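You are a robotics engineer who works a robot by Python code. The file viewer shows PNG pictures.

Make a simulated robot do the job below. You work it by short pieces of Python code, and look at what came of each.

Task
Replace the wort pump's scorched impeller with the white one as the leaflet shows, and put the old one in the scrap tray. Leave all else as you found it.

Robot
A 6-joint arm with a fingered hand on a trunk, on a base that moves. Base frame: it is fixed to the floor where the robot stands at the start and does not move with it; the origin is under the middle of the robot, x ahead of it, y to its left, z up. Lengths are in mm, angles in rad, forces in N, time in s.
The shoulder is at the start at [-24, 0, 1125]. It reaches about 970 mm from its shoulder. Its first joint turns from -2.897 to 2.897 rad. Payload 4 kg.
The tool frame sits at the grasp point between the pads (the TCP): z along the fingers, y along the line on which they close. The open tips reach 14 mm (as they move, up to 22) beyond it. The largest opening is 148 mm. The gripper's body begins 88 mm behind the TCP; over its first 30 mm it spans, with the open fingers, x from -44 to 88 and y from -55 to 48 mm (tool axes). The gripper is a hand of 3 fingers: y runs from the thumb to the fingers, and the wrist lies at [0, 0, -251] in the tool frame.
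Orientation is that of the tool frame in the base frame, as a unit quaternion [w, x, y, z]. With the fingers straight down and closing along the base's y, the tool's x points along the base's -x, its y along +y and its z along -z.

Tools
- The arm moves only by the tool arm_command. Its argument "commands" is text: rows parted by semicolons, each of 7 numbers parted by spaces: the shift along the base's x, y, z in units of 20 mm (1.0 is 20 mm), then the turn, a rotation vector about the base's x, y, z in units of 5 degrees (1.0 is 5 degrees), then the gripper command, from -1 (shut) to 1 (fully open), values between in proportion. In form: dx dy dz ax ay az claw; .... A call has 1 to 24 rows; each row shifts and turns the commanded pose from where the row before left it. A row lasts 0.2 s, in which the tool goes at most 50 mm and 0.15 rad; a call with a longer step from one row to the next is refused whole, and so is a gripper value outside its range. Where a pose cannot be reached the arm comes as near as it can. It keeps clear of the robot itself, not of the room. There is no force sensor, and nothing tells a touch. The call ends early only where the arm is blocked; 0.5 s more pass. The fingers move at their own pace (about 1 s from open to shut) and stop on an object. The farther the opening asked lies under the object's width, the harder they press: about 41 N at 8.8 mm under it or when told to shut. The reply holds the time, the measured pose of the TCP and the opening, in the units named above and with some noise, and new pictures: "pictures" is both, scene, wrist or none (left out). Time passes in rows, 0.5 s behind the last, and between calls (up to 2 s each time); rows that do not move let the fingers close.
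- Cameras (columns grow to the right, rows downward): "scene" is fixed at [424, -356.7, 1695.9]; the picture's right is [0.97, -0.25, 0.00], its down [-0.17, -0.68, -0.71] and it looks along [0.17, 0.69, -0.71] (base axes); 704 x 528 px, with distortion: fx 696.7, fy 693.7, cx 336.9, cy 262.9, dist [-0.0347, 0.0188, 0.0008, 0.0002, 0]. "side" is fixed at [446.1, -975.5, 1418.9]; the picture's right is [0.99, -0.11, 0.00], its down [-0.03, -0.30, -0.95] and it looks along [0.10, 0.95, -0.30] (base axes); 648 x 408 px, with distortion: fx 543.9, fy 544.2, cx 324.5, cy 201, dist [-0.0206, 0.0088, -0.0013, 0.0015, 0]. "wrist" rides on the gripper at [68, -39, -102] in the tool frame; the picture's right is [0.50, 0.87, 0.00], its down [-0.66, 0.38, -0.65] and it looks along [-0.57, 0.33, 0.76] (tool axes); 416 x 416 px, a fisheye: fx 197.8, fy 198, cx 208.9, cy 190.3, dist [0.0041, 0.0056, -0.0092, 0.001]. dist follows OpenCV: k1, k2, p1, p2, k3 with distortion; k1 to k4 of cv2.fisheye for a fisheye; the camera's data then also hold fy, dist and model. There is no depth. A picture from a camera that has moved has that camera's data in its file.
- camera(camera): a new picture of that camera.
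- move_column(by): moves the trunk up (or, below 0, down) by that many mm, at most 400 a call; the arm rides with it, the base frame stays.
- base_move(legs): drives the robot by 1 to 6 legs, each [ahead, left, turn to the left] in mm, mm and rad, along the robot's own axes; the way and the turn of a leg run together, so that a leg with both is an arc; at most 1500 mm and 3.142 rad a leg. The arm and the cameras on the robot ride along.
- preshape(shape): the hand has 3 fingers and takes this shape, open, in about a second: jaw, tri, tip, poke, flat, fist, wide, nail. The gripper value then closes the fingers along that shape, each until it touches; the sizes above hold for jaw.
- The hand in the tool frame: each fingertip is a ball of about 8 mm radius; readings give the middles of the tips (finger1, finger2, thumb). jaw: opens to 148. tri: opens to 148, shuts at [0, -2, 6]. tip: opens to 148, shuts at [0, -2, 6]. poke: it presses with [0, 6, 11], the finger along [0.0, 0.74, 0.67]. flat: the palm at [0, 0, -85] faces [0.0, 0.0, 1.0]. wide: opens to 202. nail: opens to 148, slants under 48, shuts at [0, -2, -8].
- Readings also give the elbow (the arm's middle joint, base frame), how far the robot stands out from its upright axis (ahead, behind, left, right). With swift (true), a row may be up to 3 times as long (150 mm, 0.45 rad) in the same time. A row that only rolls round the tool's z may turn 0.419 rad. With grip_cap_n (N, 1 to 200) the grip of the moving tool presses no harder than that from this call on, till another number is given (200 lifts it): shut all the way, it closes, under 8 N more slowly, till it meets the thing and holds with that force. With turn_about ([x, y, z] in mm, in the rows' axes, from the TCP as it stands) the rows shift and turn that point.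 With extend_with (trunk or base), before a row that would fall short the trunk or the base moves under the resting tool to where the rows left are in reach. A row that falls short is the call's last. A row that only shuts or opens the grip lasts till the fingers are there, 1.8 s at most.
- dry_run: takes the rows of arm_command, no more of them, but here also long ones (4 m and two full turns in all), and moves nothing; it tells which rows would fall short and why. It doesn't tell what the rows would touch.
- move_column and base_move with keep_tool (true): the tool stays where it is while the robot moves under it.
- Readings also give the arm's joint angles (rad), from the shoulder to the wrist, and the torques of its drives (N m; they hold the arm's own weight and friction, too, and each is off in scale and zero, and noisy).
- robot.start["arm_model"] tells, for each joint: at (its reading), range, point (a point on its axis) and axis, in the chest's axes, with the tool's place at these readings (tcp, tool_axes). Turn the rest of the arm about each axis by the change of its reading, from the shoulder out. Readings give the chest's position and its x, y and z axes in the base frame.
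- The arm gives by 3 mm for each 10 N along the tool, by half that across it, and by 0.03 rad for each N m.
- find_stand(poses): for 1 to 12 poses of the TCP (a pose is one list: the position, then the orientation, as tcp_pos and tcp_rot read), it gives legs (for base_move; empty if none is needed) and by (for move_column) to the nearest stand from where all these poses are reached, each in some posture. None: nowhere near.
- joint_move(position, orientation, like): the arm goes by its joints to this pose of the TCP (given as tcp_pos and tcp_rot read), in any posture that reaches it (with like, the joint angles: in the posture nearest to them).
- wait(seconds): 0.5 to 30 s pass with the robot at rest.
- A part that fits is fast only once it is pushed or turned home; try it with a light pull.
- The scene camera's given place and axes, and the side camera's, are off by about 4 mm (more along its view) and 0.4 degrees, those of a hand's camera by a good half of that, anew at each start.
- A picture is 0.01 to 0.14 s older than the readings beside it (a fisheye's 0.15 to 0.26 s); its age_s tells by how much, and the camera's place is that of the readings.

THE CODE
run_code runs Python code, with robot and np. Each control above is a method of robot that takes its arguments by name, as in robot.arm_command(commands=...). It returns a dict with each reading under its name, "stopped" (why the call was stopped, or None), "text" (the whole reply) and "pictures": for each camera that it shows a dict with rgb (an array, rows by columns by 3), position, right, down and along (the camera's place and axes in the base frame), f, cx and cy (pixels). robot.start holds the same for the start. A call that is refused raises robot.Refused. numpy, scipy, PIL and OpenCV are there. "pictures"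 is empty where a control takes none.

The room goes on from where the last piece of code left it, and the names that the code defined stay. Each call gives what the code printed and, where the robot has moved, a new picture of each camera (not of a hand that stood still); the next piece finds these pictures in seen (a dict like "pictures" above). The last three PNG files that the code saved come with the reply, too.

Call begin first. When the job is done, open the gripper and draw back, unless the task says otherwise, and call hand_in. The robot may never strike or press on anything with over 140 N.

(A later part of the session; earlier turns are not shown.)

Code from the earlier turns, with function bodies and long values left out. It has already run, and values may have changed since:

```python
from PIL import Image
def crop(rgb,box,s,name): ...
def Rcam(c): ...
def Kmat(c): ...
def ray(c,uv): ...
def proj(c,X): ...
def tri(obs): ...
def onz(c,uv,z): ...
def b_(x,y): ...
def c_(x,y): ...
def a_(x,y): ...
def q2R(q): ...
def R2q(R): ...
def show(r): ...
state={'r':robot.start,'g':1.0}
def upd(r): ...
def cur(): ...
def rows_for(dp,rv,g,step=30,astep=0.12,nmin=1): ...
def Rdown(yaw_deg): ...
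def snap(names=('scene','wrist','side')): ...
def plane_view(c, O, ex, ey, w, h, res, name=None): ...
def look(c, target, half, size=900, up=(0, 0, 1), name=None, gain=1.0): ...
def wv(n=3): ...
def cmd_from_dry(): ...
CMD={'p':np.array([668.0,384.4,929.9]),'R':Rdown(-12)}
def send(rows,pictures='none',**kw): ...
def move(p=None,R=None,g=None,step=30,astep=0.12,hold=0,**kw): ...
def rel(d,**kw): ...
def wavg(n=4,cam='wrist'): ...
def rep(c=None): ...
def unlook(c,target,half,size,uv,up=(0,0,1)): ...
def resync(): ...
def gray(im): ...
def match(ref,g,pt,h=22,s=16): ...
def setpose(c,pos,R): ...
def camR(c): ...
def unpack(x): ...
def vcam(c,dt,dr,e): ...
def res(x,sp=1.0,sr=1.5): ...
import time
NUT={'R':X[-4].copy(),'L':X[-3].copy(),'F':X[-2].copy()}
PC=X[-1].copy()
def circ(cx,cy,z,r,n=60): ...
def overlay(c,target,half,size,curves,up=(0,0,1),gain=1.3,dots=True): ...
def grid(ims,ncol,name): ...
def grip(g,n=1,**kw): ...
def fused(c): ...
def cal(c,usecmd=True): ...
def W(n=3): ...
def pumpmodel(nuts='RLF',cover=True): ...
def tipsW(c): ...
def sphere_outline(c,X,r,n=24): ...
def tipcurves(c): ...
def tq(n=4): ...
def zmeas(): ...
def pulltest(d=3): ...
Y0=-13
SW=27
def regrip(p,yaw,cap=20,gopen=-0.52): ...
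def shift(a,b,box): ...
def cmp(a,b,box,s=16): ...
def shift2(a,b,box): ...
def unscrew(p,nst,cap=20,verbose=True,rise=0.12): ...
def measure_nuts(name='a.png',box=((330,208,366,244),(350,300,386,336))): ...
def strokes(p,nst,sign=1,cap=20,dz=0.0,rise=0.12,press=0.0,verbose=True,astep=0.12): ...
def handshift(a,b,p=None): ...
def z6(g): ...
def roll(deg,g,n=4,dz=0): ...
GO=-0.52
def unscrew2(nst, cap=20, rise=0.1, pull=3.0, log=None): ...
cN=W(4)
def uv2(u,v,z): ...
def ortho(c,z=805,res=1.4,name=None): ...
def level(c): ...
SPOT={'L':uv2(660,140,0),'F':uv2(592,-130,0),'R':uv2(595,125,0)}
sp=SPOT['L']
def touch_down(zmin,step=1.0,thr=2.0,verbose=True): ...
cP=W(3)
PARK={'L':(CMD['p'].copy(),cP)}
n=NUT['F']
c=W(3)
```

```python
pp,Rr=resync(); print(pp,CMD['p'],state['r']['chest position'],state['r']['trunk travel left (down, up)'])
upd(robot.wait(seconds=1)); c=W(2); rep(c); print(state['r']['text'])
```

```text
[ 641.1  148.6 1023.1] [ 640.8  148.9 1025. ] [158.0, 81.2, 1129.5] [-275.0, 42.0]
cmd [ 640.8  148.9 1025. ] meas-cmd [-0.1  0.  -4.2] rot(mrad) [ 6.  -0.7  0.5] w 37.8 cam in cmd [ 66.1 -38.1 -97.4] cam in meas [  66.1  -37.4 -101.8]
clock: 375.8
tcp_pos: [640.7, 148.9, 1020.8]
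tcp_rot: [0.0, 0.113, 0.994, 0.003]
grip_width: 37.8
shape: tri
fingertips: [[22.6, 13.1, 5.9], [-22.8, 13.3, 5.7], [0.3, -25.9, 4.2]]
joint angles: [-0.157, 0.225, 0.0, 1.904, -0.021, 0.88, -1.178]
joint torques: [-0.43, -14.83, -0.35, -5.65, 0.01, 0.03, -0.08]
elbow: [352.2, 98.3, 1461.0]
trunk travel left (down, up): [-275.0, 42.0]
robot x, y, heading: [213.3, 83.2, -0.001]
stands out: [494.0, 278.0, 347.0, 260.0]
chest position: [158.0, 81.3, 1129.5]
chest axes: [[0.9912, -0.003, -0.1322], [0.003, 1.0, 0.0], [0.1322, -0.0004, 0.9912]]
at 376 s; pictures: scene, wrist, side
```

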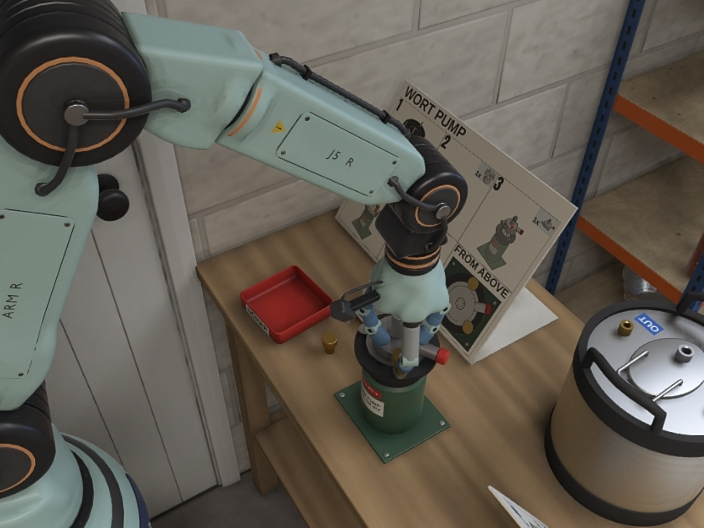

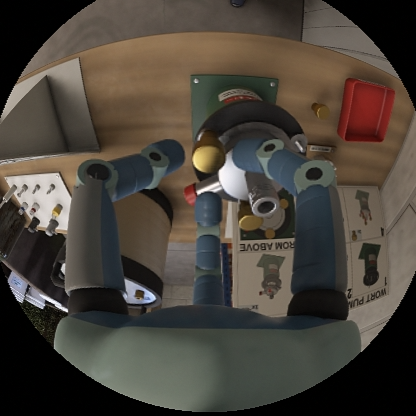

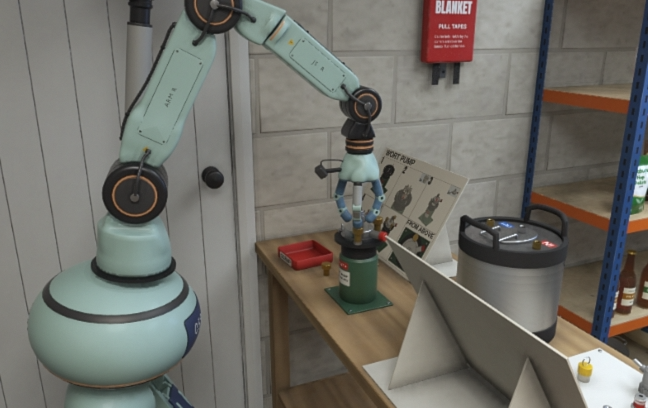

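```python
def sync(v=True):
    pp,_=resync(); c=wavg(1); p,R=fused(c)
    new=0.5*pp+0.5*p
    if v: print('sync: cmd',CMD['p'],'dry',pp,'fused',p,'rot',(R*CMD['R'].inv()).as_rotvec()*1000)
    CMD['p']=new; CMD['R']=R
sync()
move([n[0],n[1],1012],Rdown(Y0+SW),step=8); move([n[0],n[1],1000.5],step=4,hold=1); c=W(2); rep(c)
Image.fromarray(overlay(c,c['tp'],50,800,pumpmodel('RF')+[tipcurves(c)])).save('b.png')
t0=time.time(); res_=unscrew2(12,pull=2.5); print(res_,time.time()-t0); rep()
```

```text
sync: cmd [ 640.8  148.9 1025. ] dry [ 641.1  148.6 1023.1] fused [ 640.7  149.6 1021.5] rot [ 5.  -0.6  0.2]
cmd [ 640.8  148.9 1000.5] meas-cmd [-0.6 -1.3  0.7] rot(mrad) [-4.2  1.5  0.1] w 37.8 cam in cmd [  66.1  -38.  -102. ] cam in meas [  65.5  -37.3 -101. ]
0:w23 d0.5 t-0.05 | 1:w21 d0.3 t-0.08 | 2:w21 d0.6 t-0.05 | 3:w20 d0.3 t-0.03 | 4:w20 d0.7 t-0.08 | 5:w23 d0.2 t-0.10 | 6:w21 d0.5 t-0.08 | 7:w22 d0.2 t-0.07 | 8:w21 d0.5 t-0.07 | 9:w22 d0.4 t-0.11 | 10:w22 d0.2 t-0.10 | 11:w22 d0.3 t-0.05 | ('on', 12) 94.24706649780273
cmd [ 640.8  148.9 1001.7] meas-cmd [ 2.2 -0.1  0.1] rot(mrad) [-0.2  2.   6.3] w 22.7
at 451 s; pictures: scene, wrist, side, b.png
```

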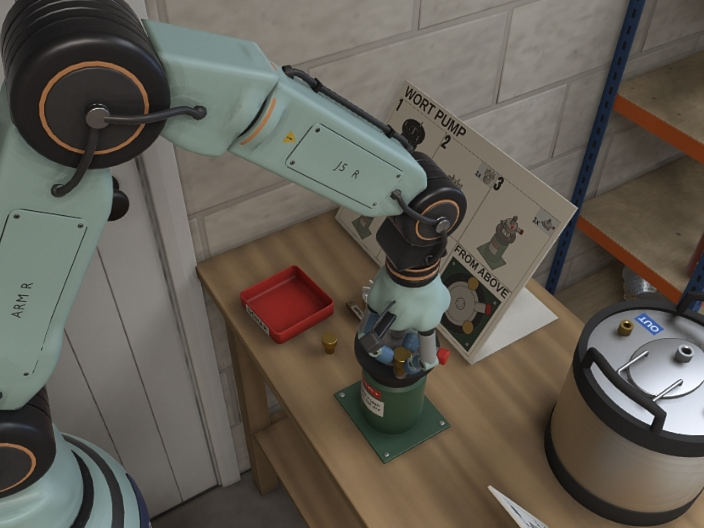

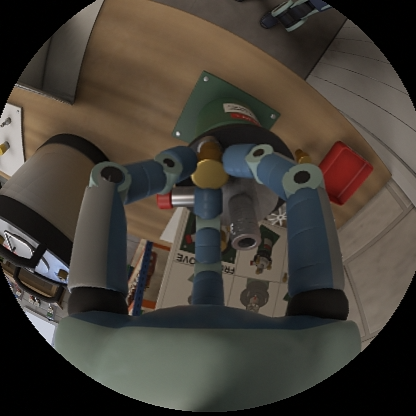

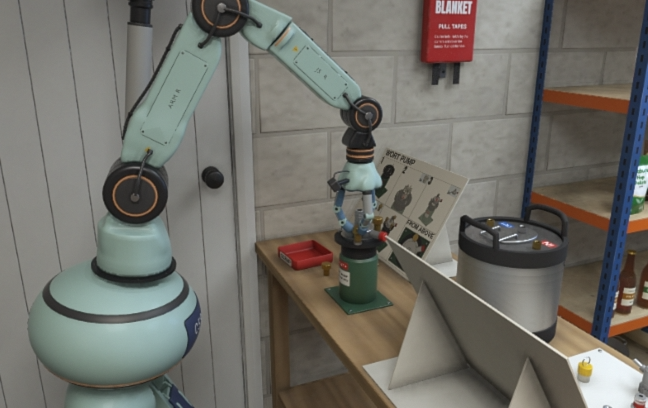

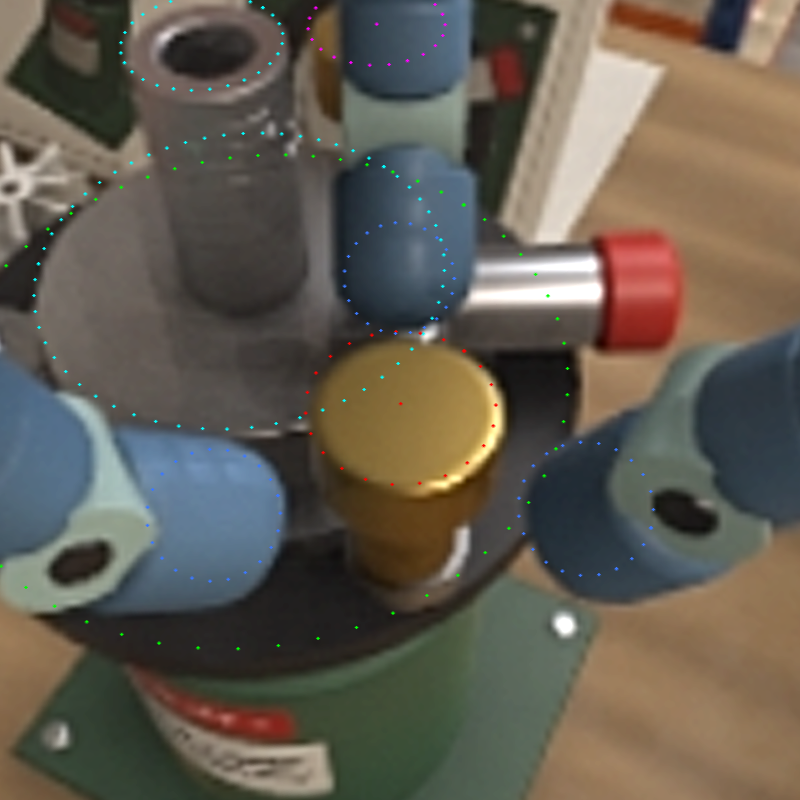

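```python
rel([0.7,-0.4,0])
t0=time.time(); res_=unscrew2(14,pull=2.5); print(res_,time.time()-t0); rep()
```

```text
0:w19 d0.6 t-0.05 | 1:w20 d0.4 t-0.09 | 2:w20 d0.4 t-0.04 | 3:w20 d0.7 t-0.06 | 4:w20 d0.0 t-0.08 | 5:w22 d0.2 t-0.05 | 6:w18 d0.5 t-0.04 | 7:w20 d0.7 t-0.06 | 8:w20 d0.2 t-0.11 | 9:w22 d0.5 t-0.05 | 10:w19 d0.2 t-0.04 | 11:w21 d0.6 t-0.09 | 12:w21 d0.5 t-0.04 | 13:w22 d0.3 t-0.05 | ('on', 14) 114.64347648620605
cmd [ 641.5  148.5 1003.1] meas-cmd [ 1.4 -1.   0.6] rot(mrad) [ 0.5 -4.   4.4] w 21.5
at 539 s; pictures: scene, wrist, side
```

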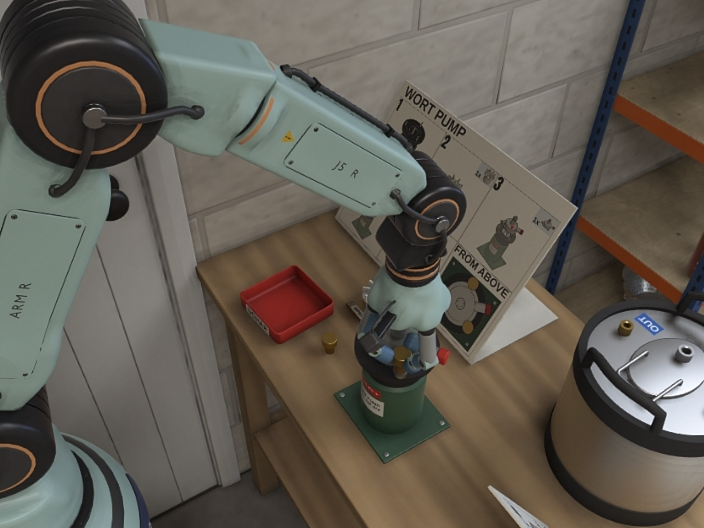

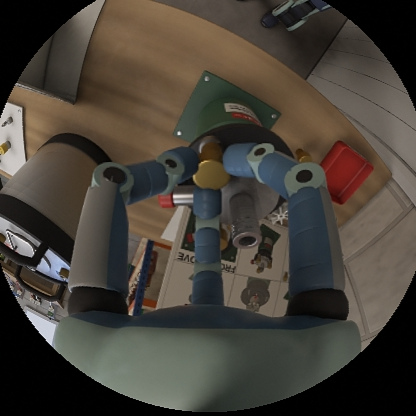

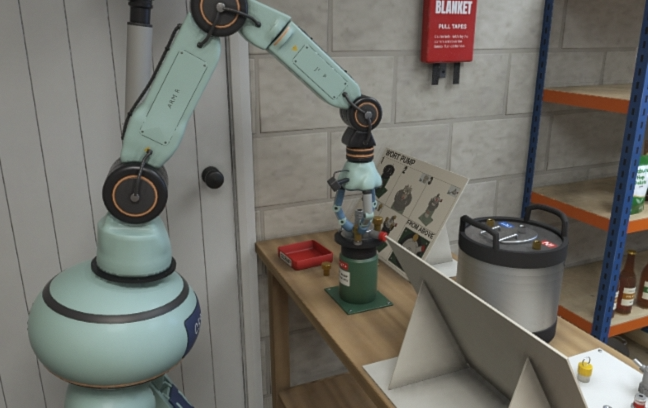

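```python
t0=time.time(); res_=unscrew2(10,pull=2.5); print(res_,time.time()-t0); rep()
```

```text
0:w20 d0.5 t-0.07 | 1:w22 d1.4 t-0.01 | 2:w20 d2.1 t-0.02 | ('free', 3) 19.940726041793823
cmd [ 641.5  148.5 1005.4] meas-cmd [ 0.  -0.1  1.2] rot(mrad) [ 0.2 -2.   2.4] w 19.5
at 556 s; pictures: scene, wrist, side
```

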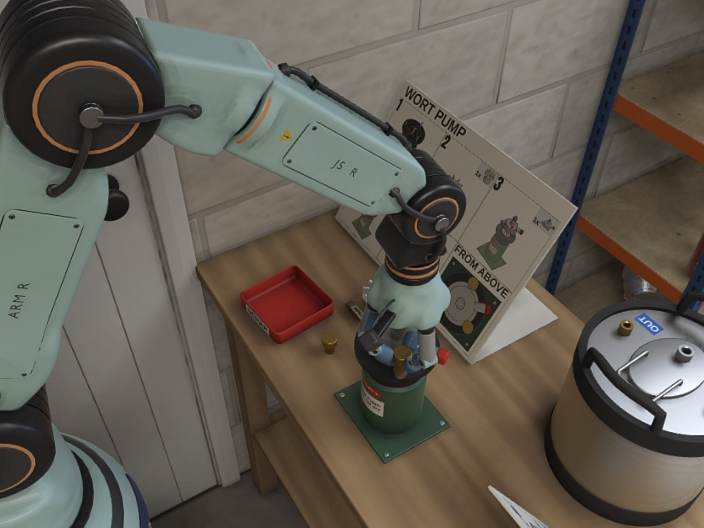

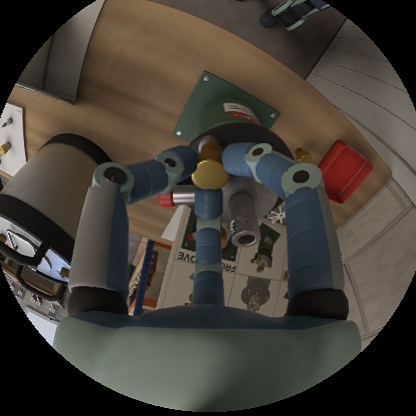

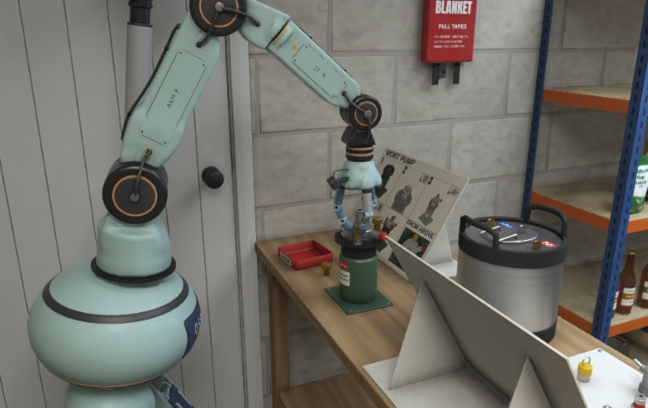

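```python
def lift_off(k):
    for i in range(3):
        a=wavg(1,'side'); r=rel([0,0,3],step=1.5,hold=1); b=wavg(1,'side'); d=handshift(a,b); print(round(d,2),end=' ')
        if d<1.6: print('stuck'); return False
    rel([0,0,20],step=5); move([CMD['p'][0],CMD['p'][1],1070],Rdown(-13),hold=1); sync(); return True
def park(k):
    sp=SPOT[k]
    move([sp[0],sp[1],1070],Rdown(-13)); move([sp[0],sp[1],870],step=25); move([sp[0],sp[1],845],step=8,hold=2); sync(); move([sp[0],sp[1],840],Rdown(-13),hold=1)
    ok=touch_down(825,thr=2.2); return ok
def release_park(k,back=2.0):
    rel([0,0,back],hold=1); grip(-0.62,2); grip(GO,1); cP=W(3); PARK[k]=(CMD['p'].copy(),cP); rep(cP)
    rel([0,0,30],step=8,hold=1); c=W(3)
    grid([look(cP,cP['tp']-[0,0,15],45,700,gain=1.3),look(c,cP['tp']-[0,0,15],45,700,gain=1.3)],2,'a.png')
if lift_off('F'):
    ok=park('F'); print(ok)
    if ok: release_park('F')
```

```text
3.78 2.88 2.73 sync: cmd [ 641.5  148.5 1070. ] dry [ 642.   148.2 1071.4] fused [ 640.4  149.4 1070.6] rot [ 2.3 -0.7  1.2]
sync: cmd [604.   50.9 845. ] dry [604.7  50.  845.5] fused [604.7  49.4 845.1] rot [-5.2 -1.2  1.2]
z 839.0 dz -1.1 t2 -17.3 t4 -2.9 t5 0.01
z 838.0 dz -0.3 t2 -17.1 t4 -2.9 t5 0.01
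z 837.0 dz 0.8 t2 -17.6 t4 -3.0 t5 0.03
z 836.0 dz 1.9 t2 -17.2 t4 -3.0 t5 0.02
z 835.0 dz 0.1 t2 -17.1 t4 -2.7 t5 -0.06
z 834.0 dz 0.4 t2 -17.1 t4 -2.6 t5 0.05
z 833.0 dz 1.2 t2 -16.0 t4 -2.5 t5 0.11
z 832.0 dz 2.0 t2 -15.5 t4 -2.8 t5 -0.38
z 831.0 dz 3.7 t2 -14.8 t4 -2.7 t5 -0.53
True
cmd [604.   50.9 833. ] meas-cmd [ 0.1 -1.5  0.7] rot(mrad) [-4.2 -1.5  2.5] w 35.3 cam in cmd [  65.5  -38.2 -101.7] cam in meas [  65.8  -37.  -101.1]
at 578 s; pictures: scene, wrist, side, a.png
```

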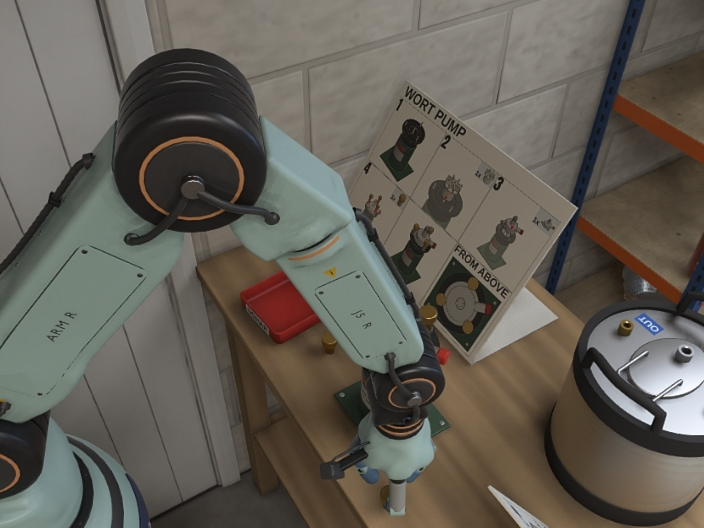

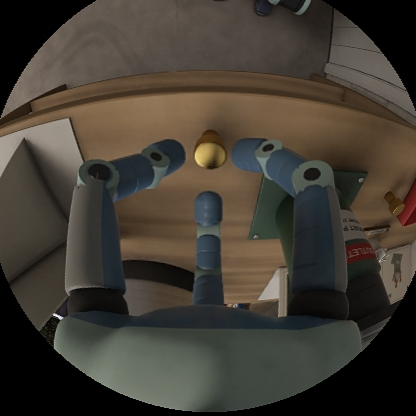

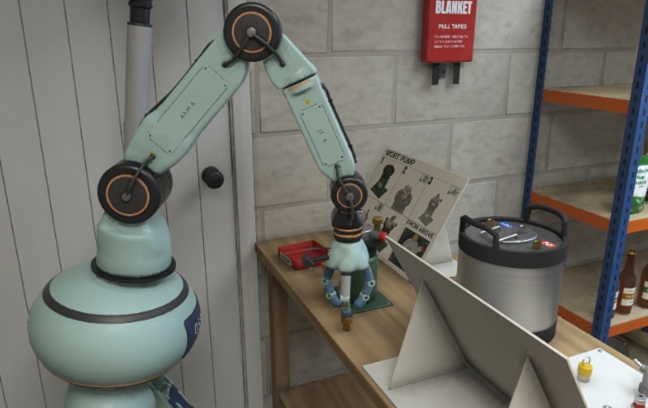

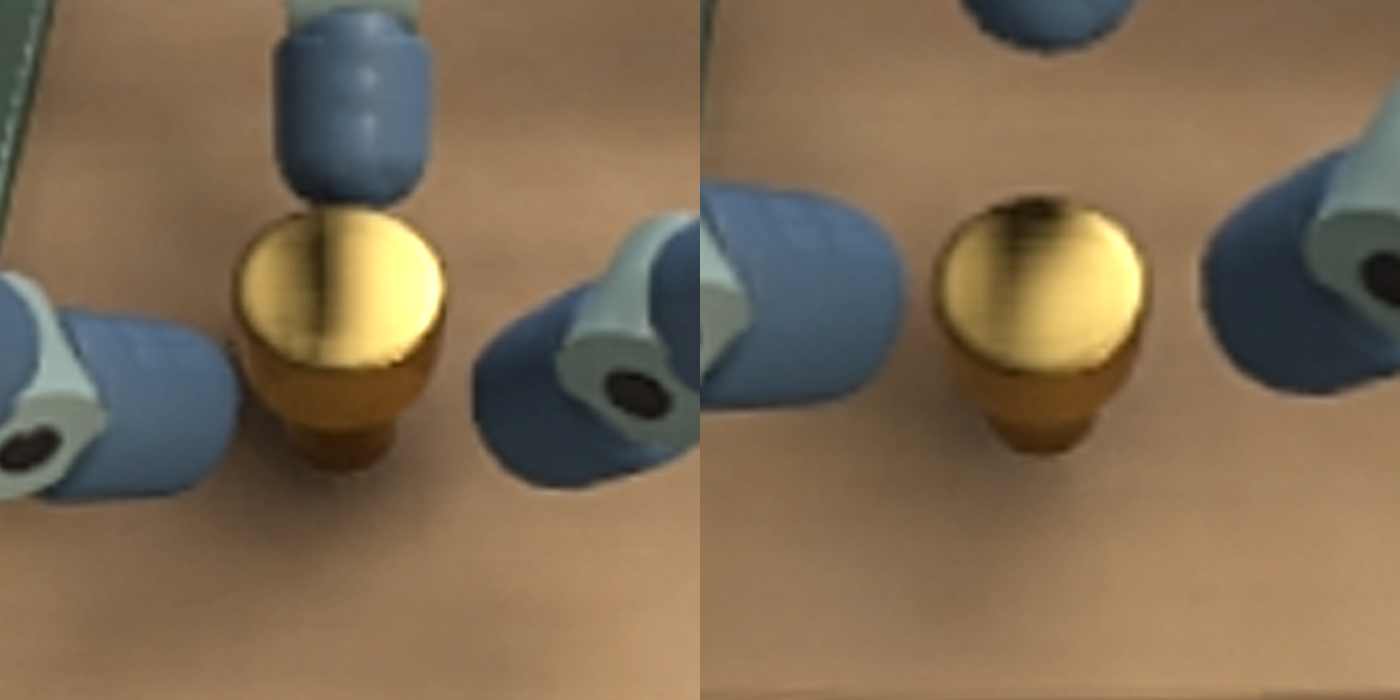

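```python
move([CMD['p'][0],CMD['p'][1],1070]); n=NUT['R']; move([n[0],n[1],1070]); move([n[0],n[1],1025],step=15,hold=2); sync()
move([n[0],n[1],1012],Rdown(Y0+SW),step=8); move([n[0],n[1],1000],step=4,hold=1); c=W(2); rep(c)
Image.fromarray(overlay(c,c['tp'],50,800,pumpmodel('R')+[tipcurves(c)])).save('b.png')
```

```text
sync: cmd [ 697.5  209.4 1025. ] dry [ 698.   210.3 1025.6] fused [ 697.   209.4 1023.8] rot [ 1.6 -0.8  3.4]
cmd [ 697.5  209.4 1000. ] meas-cmd [ 1.   0.2 -1.8] rot(mrad) [-0.2  2.  -5.8] w 35.8 cam in cmd [  65.7  -37.8 -100.6] cam in meas [  66.7  -38.1 -102.3]
at 585 s; pictures: scene, wrist, side, b.png
```

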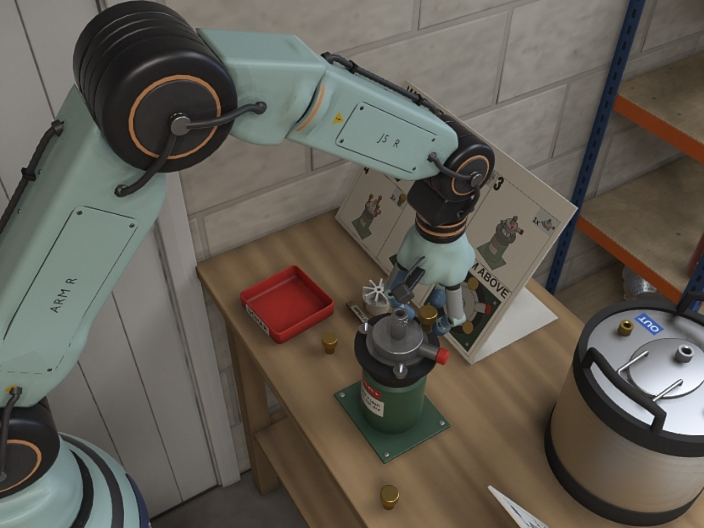

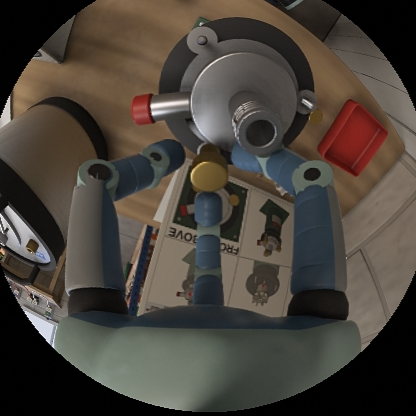

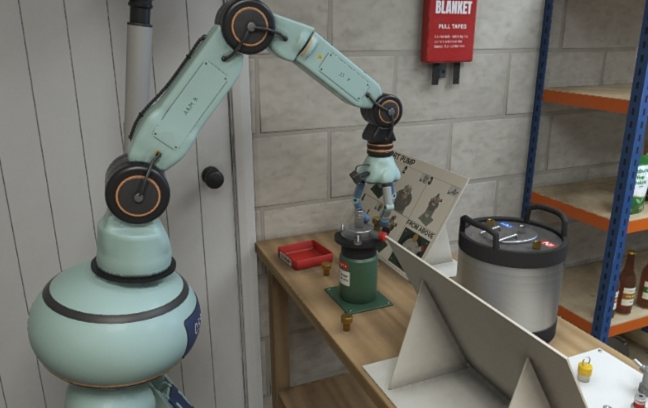

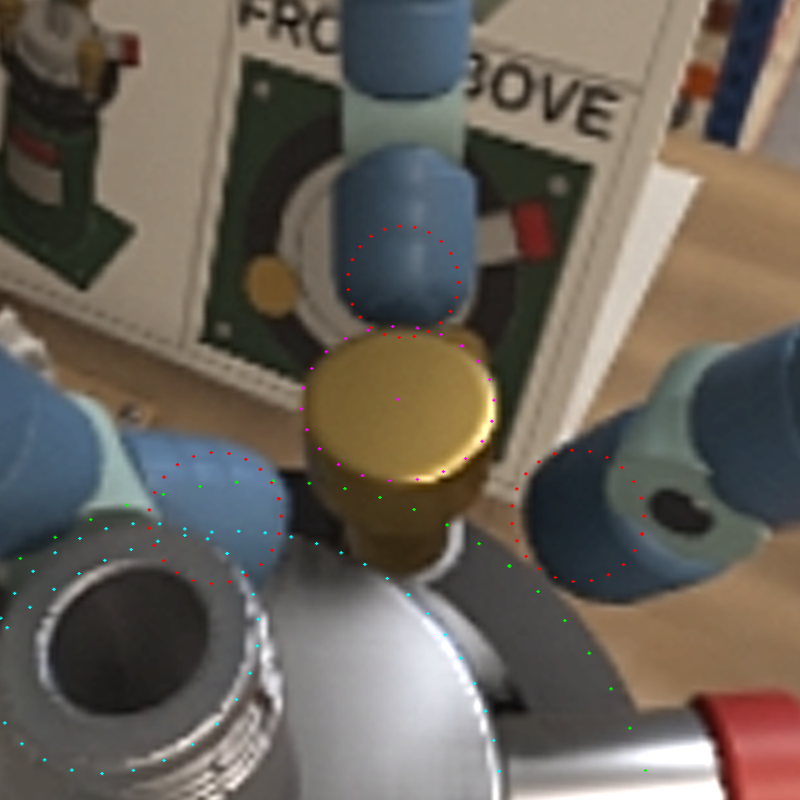

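```python
rel([0,0,0.7])
t0=time.time(); res_=unscrew2(16,pull=2.5); print(res_,time.time()-t0); rep()
```

```text
0:w19 d0.2 t-0.04 | 1:w22 d0.6 t-0.06 | 2:w21 d0.4 t-0.08 | 3:w22 d0.1 t-0.10 | 4:w20 d0.6 t-0.12 | 5:w21 d0.2 t-0.04 | 6:w22 d0.5 t-0.06 | 7:w23 d0.6 t-0.05 | 8:w22 d0.2 t-0.12 | 9:w19 d0.1 t-0.08 | 10:w23 d0.6 t-0.11 | 11:w21 d0.5 t-0.05 | 12:w22 d0.5 t-0.08 | 13:w23 d0.3 t-0.11 | 14:w19 d0.4 t-0.07 | 15:w22 d0.2 t-0.03 | ('on', 16) 143.96431159973145
cmd [ 697.5  209.4 1002.3] meas-cmd [0.8 0.5 0.9] rot(mrad) [-2.7  5.7 -3.8] w 21.3
at 686 s; pictures: scene, wrist, side
```

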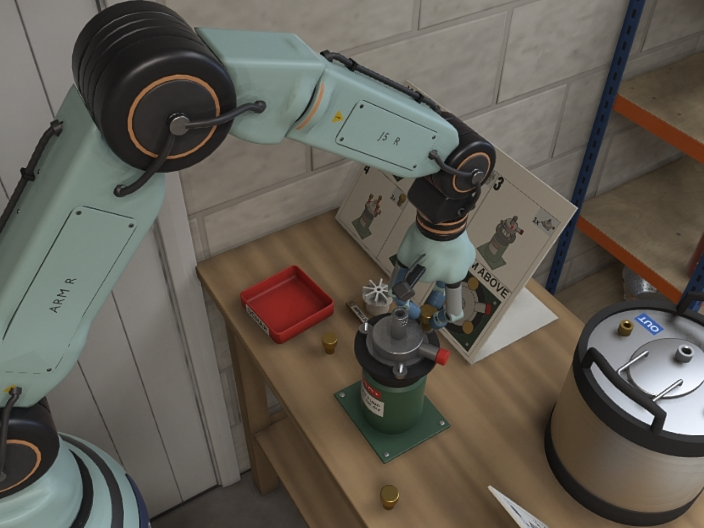

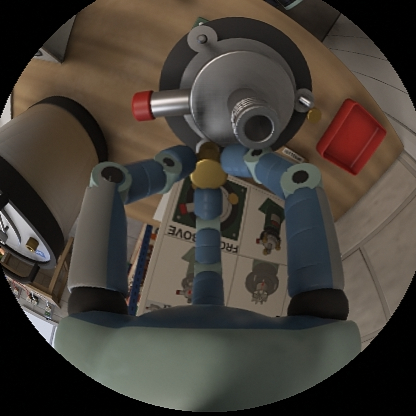

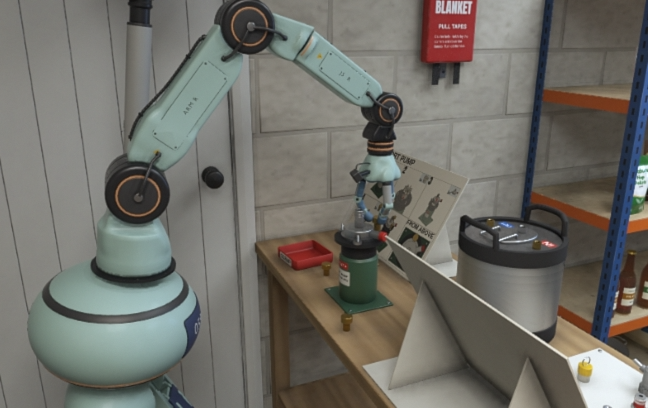

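```python
if res_[0]=='on':
    t0=time.time(); res_=unscrew2(16,pull=2.5); print(res_,time.time()-t0); rep()
```

```text
0:w23 d0.3 t-0.10 | 1:w22 d0.6 t-0.05 | 2:w20 d0.3 t-0.09 | 3:w21 d0.3 t-0.07 | 4:w22 d0.5 t-0.10 | 5:w22 d0.3 t-0.06 | 6:w22 d0.6 t-0.03 | 7:w22 d0.3 t-0.05 | 8:w19 d0.4 t-0.08 | 9:w22 d0.5 t-0.03 | 10:w21 d0.4 t-0.08 | 11:w23 d0.7 t-0.09 | 12:w20 d1.9 t-0.09 | ('free', 13) 94.0424473285675
cmd [ 697.5  209.4 1005.6] meas-cmd [1.5 0.7 0.9] rot(mrad) [-0.5  4.  -3.8] w 20.4
at 767 s; pictures: scene, wrist, side
```

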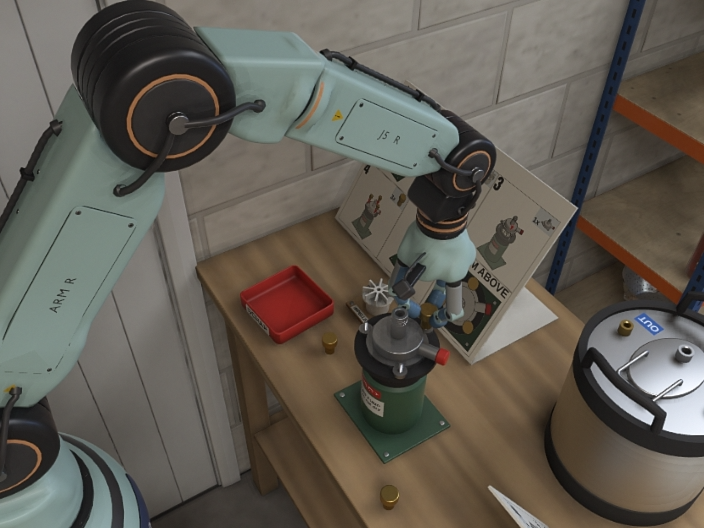

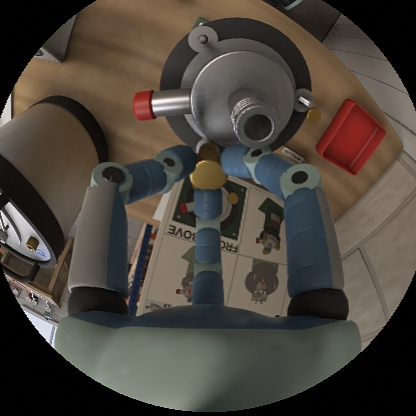

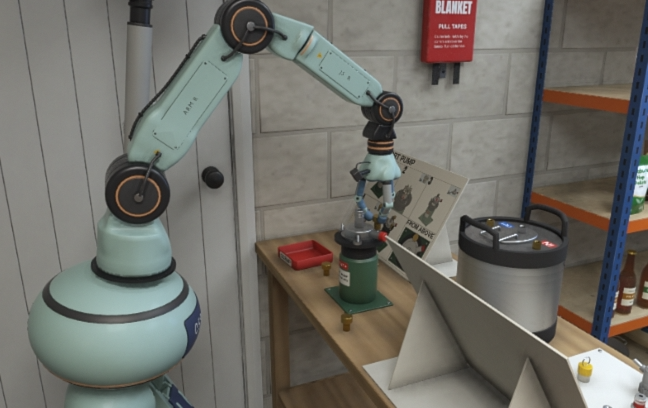

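```python
SPOT['R']=uv2(587,103,0); print(SPOT['R'])
if lift_off('R'):
    ok=park('R'); print(ok)
    if ok: release_park('R')
```

```text
[530.3 272.    0. ]
3.44 3.23 2.93 sync: cmd [ 697.5  209.4 1070. ] dry [ 697.8  209.8 1070.1] fused [ 697.6  210.6 1071.2] rot [-0.   1.4 -8.1]
sync: cmd [530.3 272.  845. ] dry [530.4 271.6 844.7] fused [531.3 271.5 845.1] rot [0.  4.4 3.4]
z 839.0 dz 0.8 t2 -16.7 t4 -2.7 t5 0.12
z 838.0 dz -0.2 t2 -16.5 t4 -2.7 t5 0.00
z 837.0 dz 0.8 t2 -15.9 t4 -2.8 t5 -0.02
z 836.0 dz 1.5 t2 -16.5 t4 -2.6 t5 -0.01
z 835.0 dz 2.5 t2 -16.0 t4 -2.8 t5 0.00
z 834.0 dz 0.8 t2 -14.9 t4 -2.4 t5 -0.09
z 833.0 dz 0.8 t2 -13.3 t4 -0.8 t5 0.29
True
cmd [530.3 272.  835. ] meas-cmd [ 0.8  0.4 -1.5] rot(mrad) [-0.2 -2.   4.5] w 35.7 cam in cmd [  65.8  -38.2 -100.5] cam in meas [  66.5  -38.5 -102.1]
at 784 s; pictures: scene, wrist, side, a.png
```

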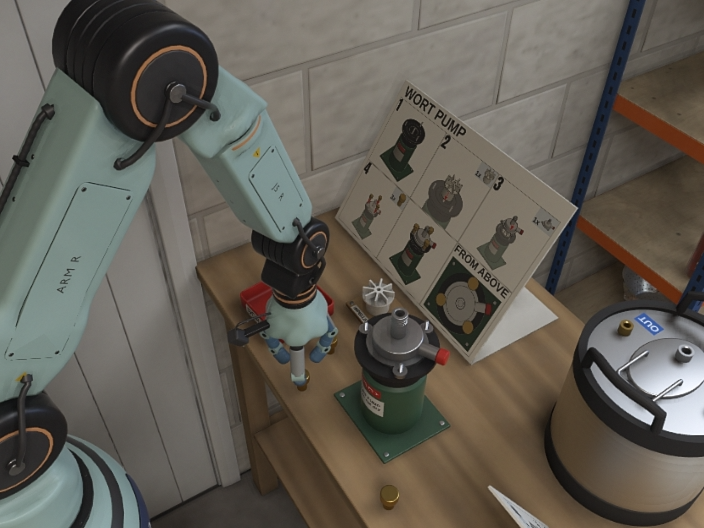

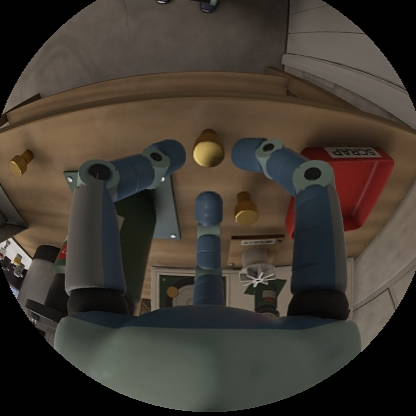

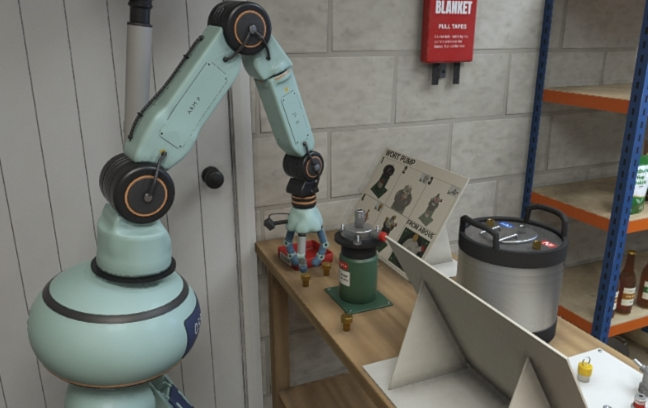

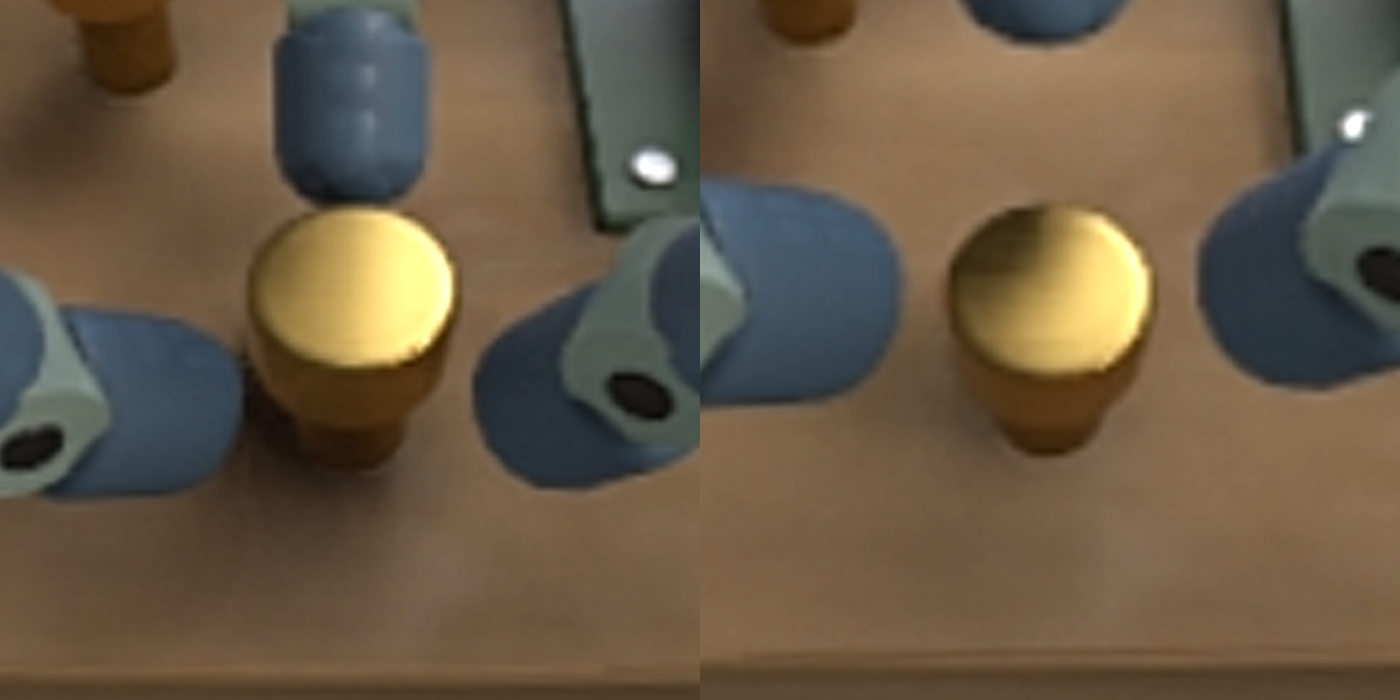

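```python
move([CMD['p'][0],CMD['p'][1],1075]); move([PC[0],PC[1],1075],Rdown(-13),g=-0.4,hold=2); sync(); cA=W(4)
move([PC[0],PC[1],1040],Rdown(-13),step=12,hold=2); cB=W(4); rep(cB)
move([PC[0],PC[1],1004],step=8,hold=2); cC=W(4); rep(cC); print(cC['tp'])
def studs(z0=967,z1=980,r=2.5): return np.vstack([np.vstack([circ(n[0],n[1],z1,r,10),circ(n[0],n[1],z0,9,24)]) for n in NUT.values()])
grid([overlay(c,[PC[0],PC[1],975],75,850,pumpmodel('')+[studs()]) for c in (cB,cC)],2,'a.png')
```

```text
sync: cmd [ 651.9  195.5 1075. ] dry [ 651.2  195.3 1074.8] fused [ 652.1  194.5 1075.9] rot [ 1.  -2.9  3.9]
cmd [ 651.9  195.5 1040. ] meas-cmd [-0.4 -0.5 -0.7] rot(mrad) [-0.5 -4.  -5.7] w 45.2 cam in cmd [  66.7  -38.4 -100.5] cam in meas [  65.8  -38.1 -101.5]
cmd [ 651.9  195.5 1004. ] meas-cmd [ 0.9  0.5 -0.6] rot(mrad) [-0.5 -4.  -5.7] w 45.2 cam in cmd [  66.   -37.4 -100.6] cam in meas [  66.2  -38.5 -101.5]
[ 652.4  195.9 1003.8]
at 790 s; pictures: scene, wrist, side, a.png
```

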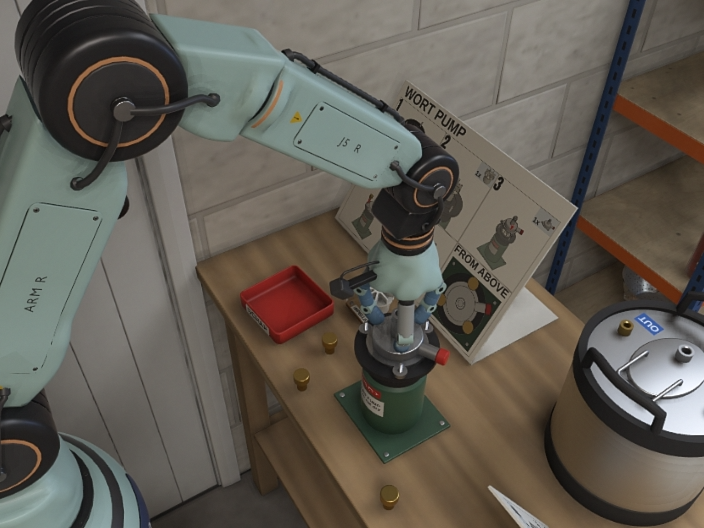

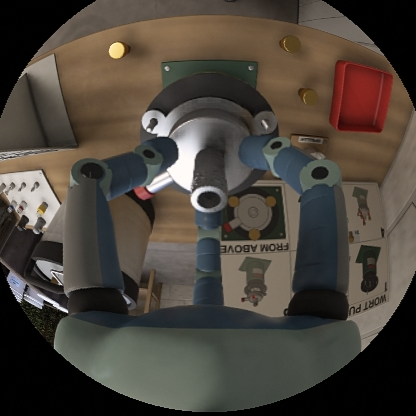

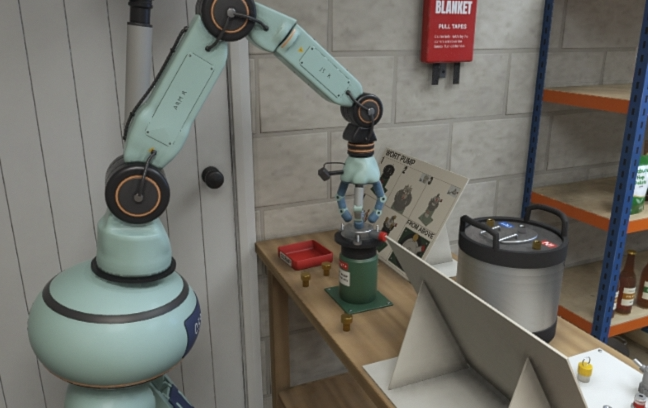

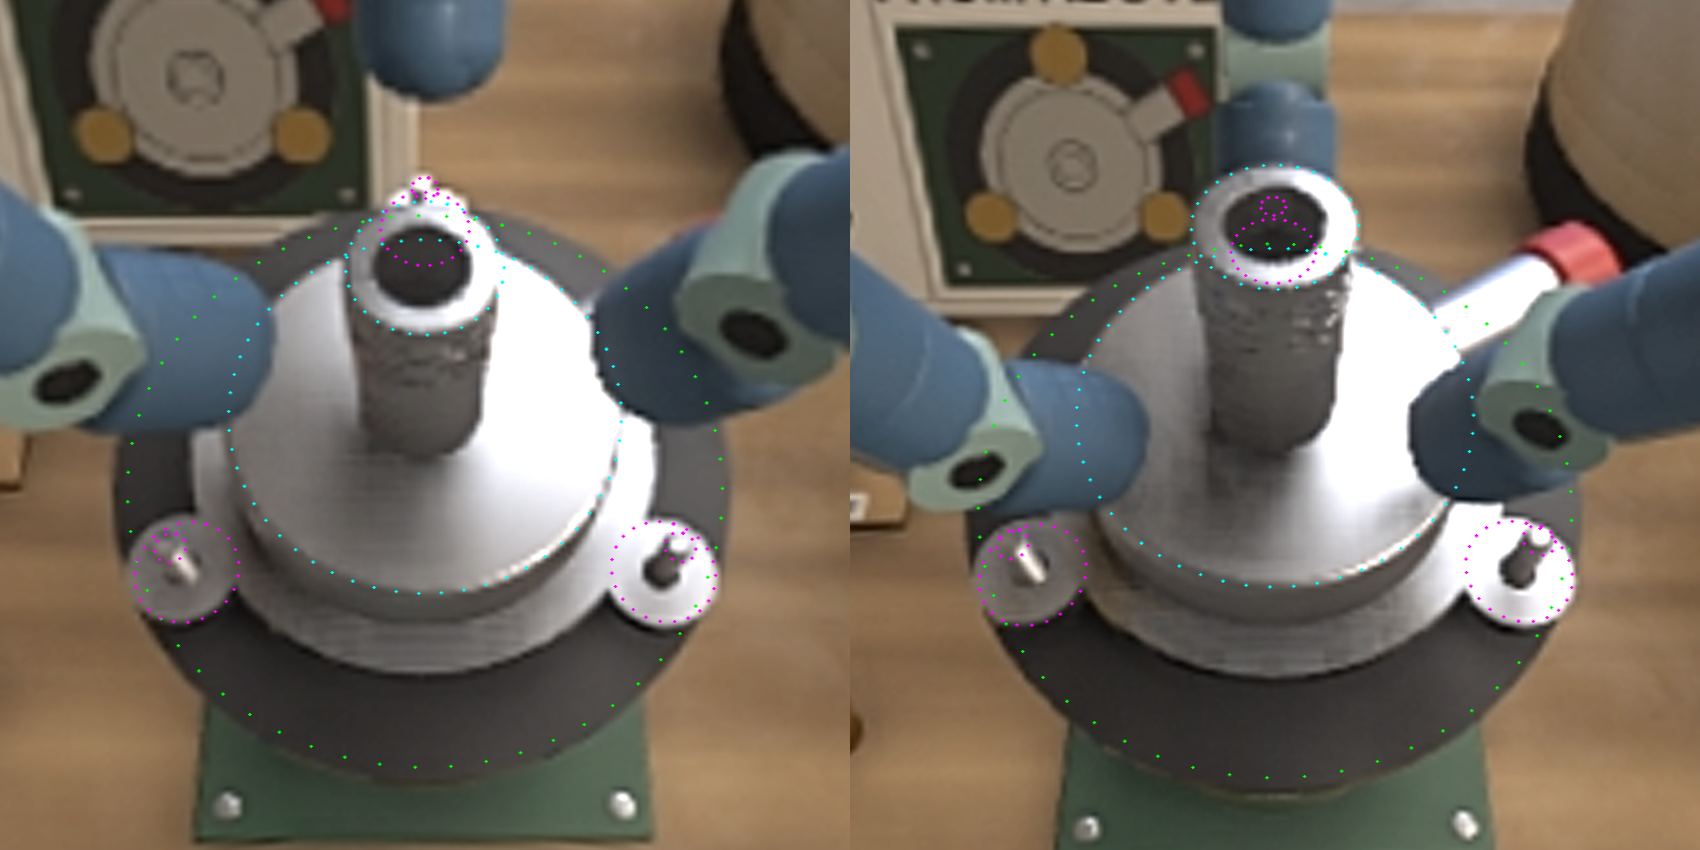

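```python
r=grip(-1,3,grip_cap_n=30); print(r['fingertips'],r['joint torques']); c=W(4); rep(c); COVREF=[c]; COVSD=[wavg(3,'side')]
for i in range(6):
    r=rel([0,0,3],step=1.5,hold=1); c=W(4); sd=wavg(3,'side'); d=handshift(COVSD[-1],sd); COVREF.append(c); COVSD.append(sd)
    print(round(d,2),r['joint torques']); rep()
    if i>0 and d<1.3: print('stuck'); break
grid([overlay(c,[PC[0],PC[1],975],75,600,[studs()]) for c in COVREF[:1]+COVREF[2:]],3,'a.png')
```

```text
[[12.1, 7.9, 5.5], [-12.1, 8.5, 4.6], [0.1, -14.4, 4.9]] [-0.6, -16.65, -0.37, -6.21, 0.0, -0.09, -0.06]
cmd [ 651.9  195.5 1004. ] meas-cmd [ 0.9  0.9 -0.7] rot(mrad) [ 1.8 -2.2 -5.7] w 16.0 cam in cmd [  66.   -37.3 -100.6] cam in meas [  66.4  -38.5 -101.5]
2.59 [-0.77, -17.19, -0.42, -6.26, 0.01, 0.06, -0.03]
cmd [ 651.9  195.5 1007. ] meas-cmd [ 0.4  0.9 -1.3] rot(mrad) [ 1.8 -2.2 -5.7] w 16.0
2.97 [-1.03, -17.16, -0.45, -6.3, -0.01, 0.21, 0.01]
cmd [ 651.9  195.5 1010. ] meas-cmd [-0.6 -0.3 -0.9] rot(mrad) [ 1.8 -2.2 -5.7] w 16.0
4.2 [-0.66, -17.04, -0.4, -6.08, 0.11, 0.27, -0.03]
cmd [ 651.9  195.5 1013. ] meas-cmd [-0.3  0.7  0.5] rot(mrad) [-0.5 -4.  -5.7] w 16.0
2.49 [-1.21, -17.35, -0.36, -6.63, 0.12, 0.18, 0.01]
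cmd [ 651.9  195.5 1016. ] meas-cmd [-1.2  0.9 -0.2] rot(mrad) [ 1.8 -2.2 -5.7] w 16.0
2.51 [-0.59, -16.72, -0.53, -6.21, 0.01, 0.03, -0.06]
cmd [ 651.9  195.5 1019. ] meas-cmd [ 0.2 -0.2 -1.2] rot(mrad) [ 1.8 -2.2 -5.7] w 16.0
2.37 [-0.66, -16.56, -0.39, -6.44, -0.04, 0.21, 0.0]
cmd [ 651.9  195.5 1022. ] meas-cmd [-2.  -0.  -1.4] rot(mrad) [ 1.8 -2.2 -5.7] w 16.8
at 799 s; pictures: scene, wrist, side, a.png
```

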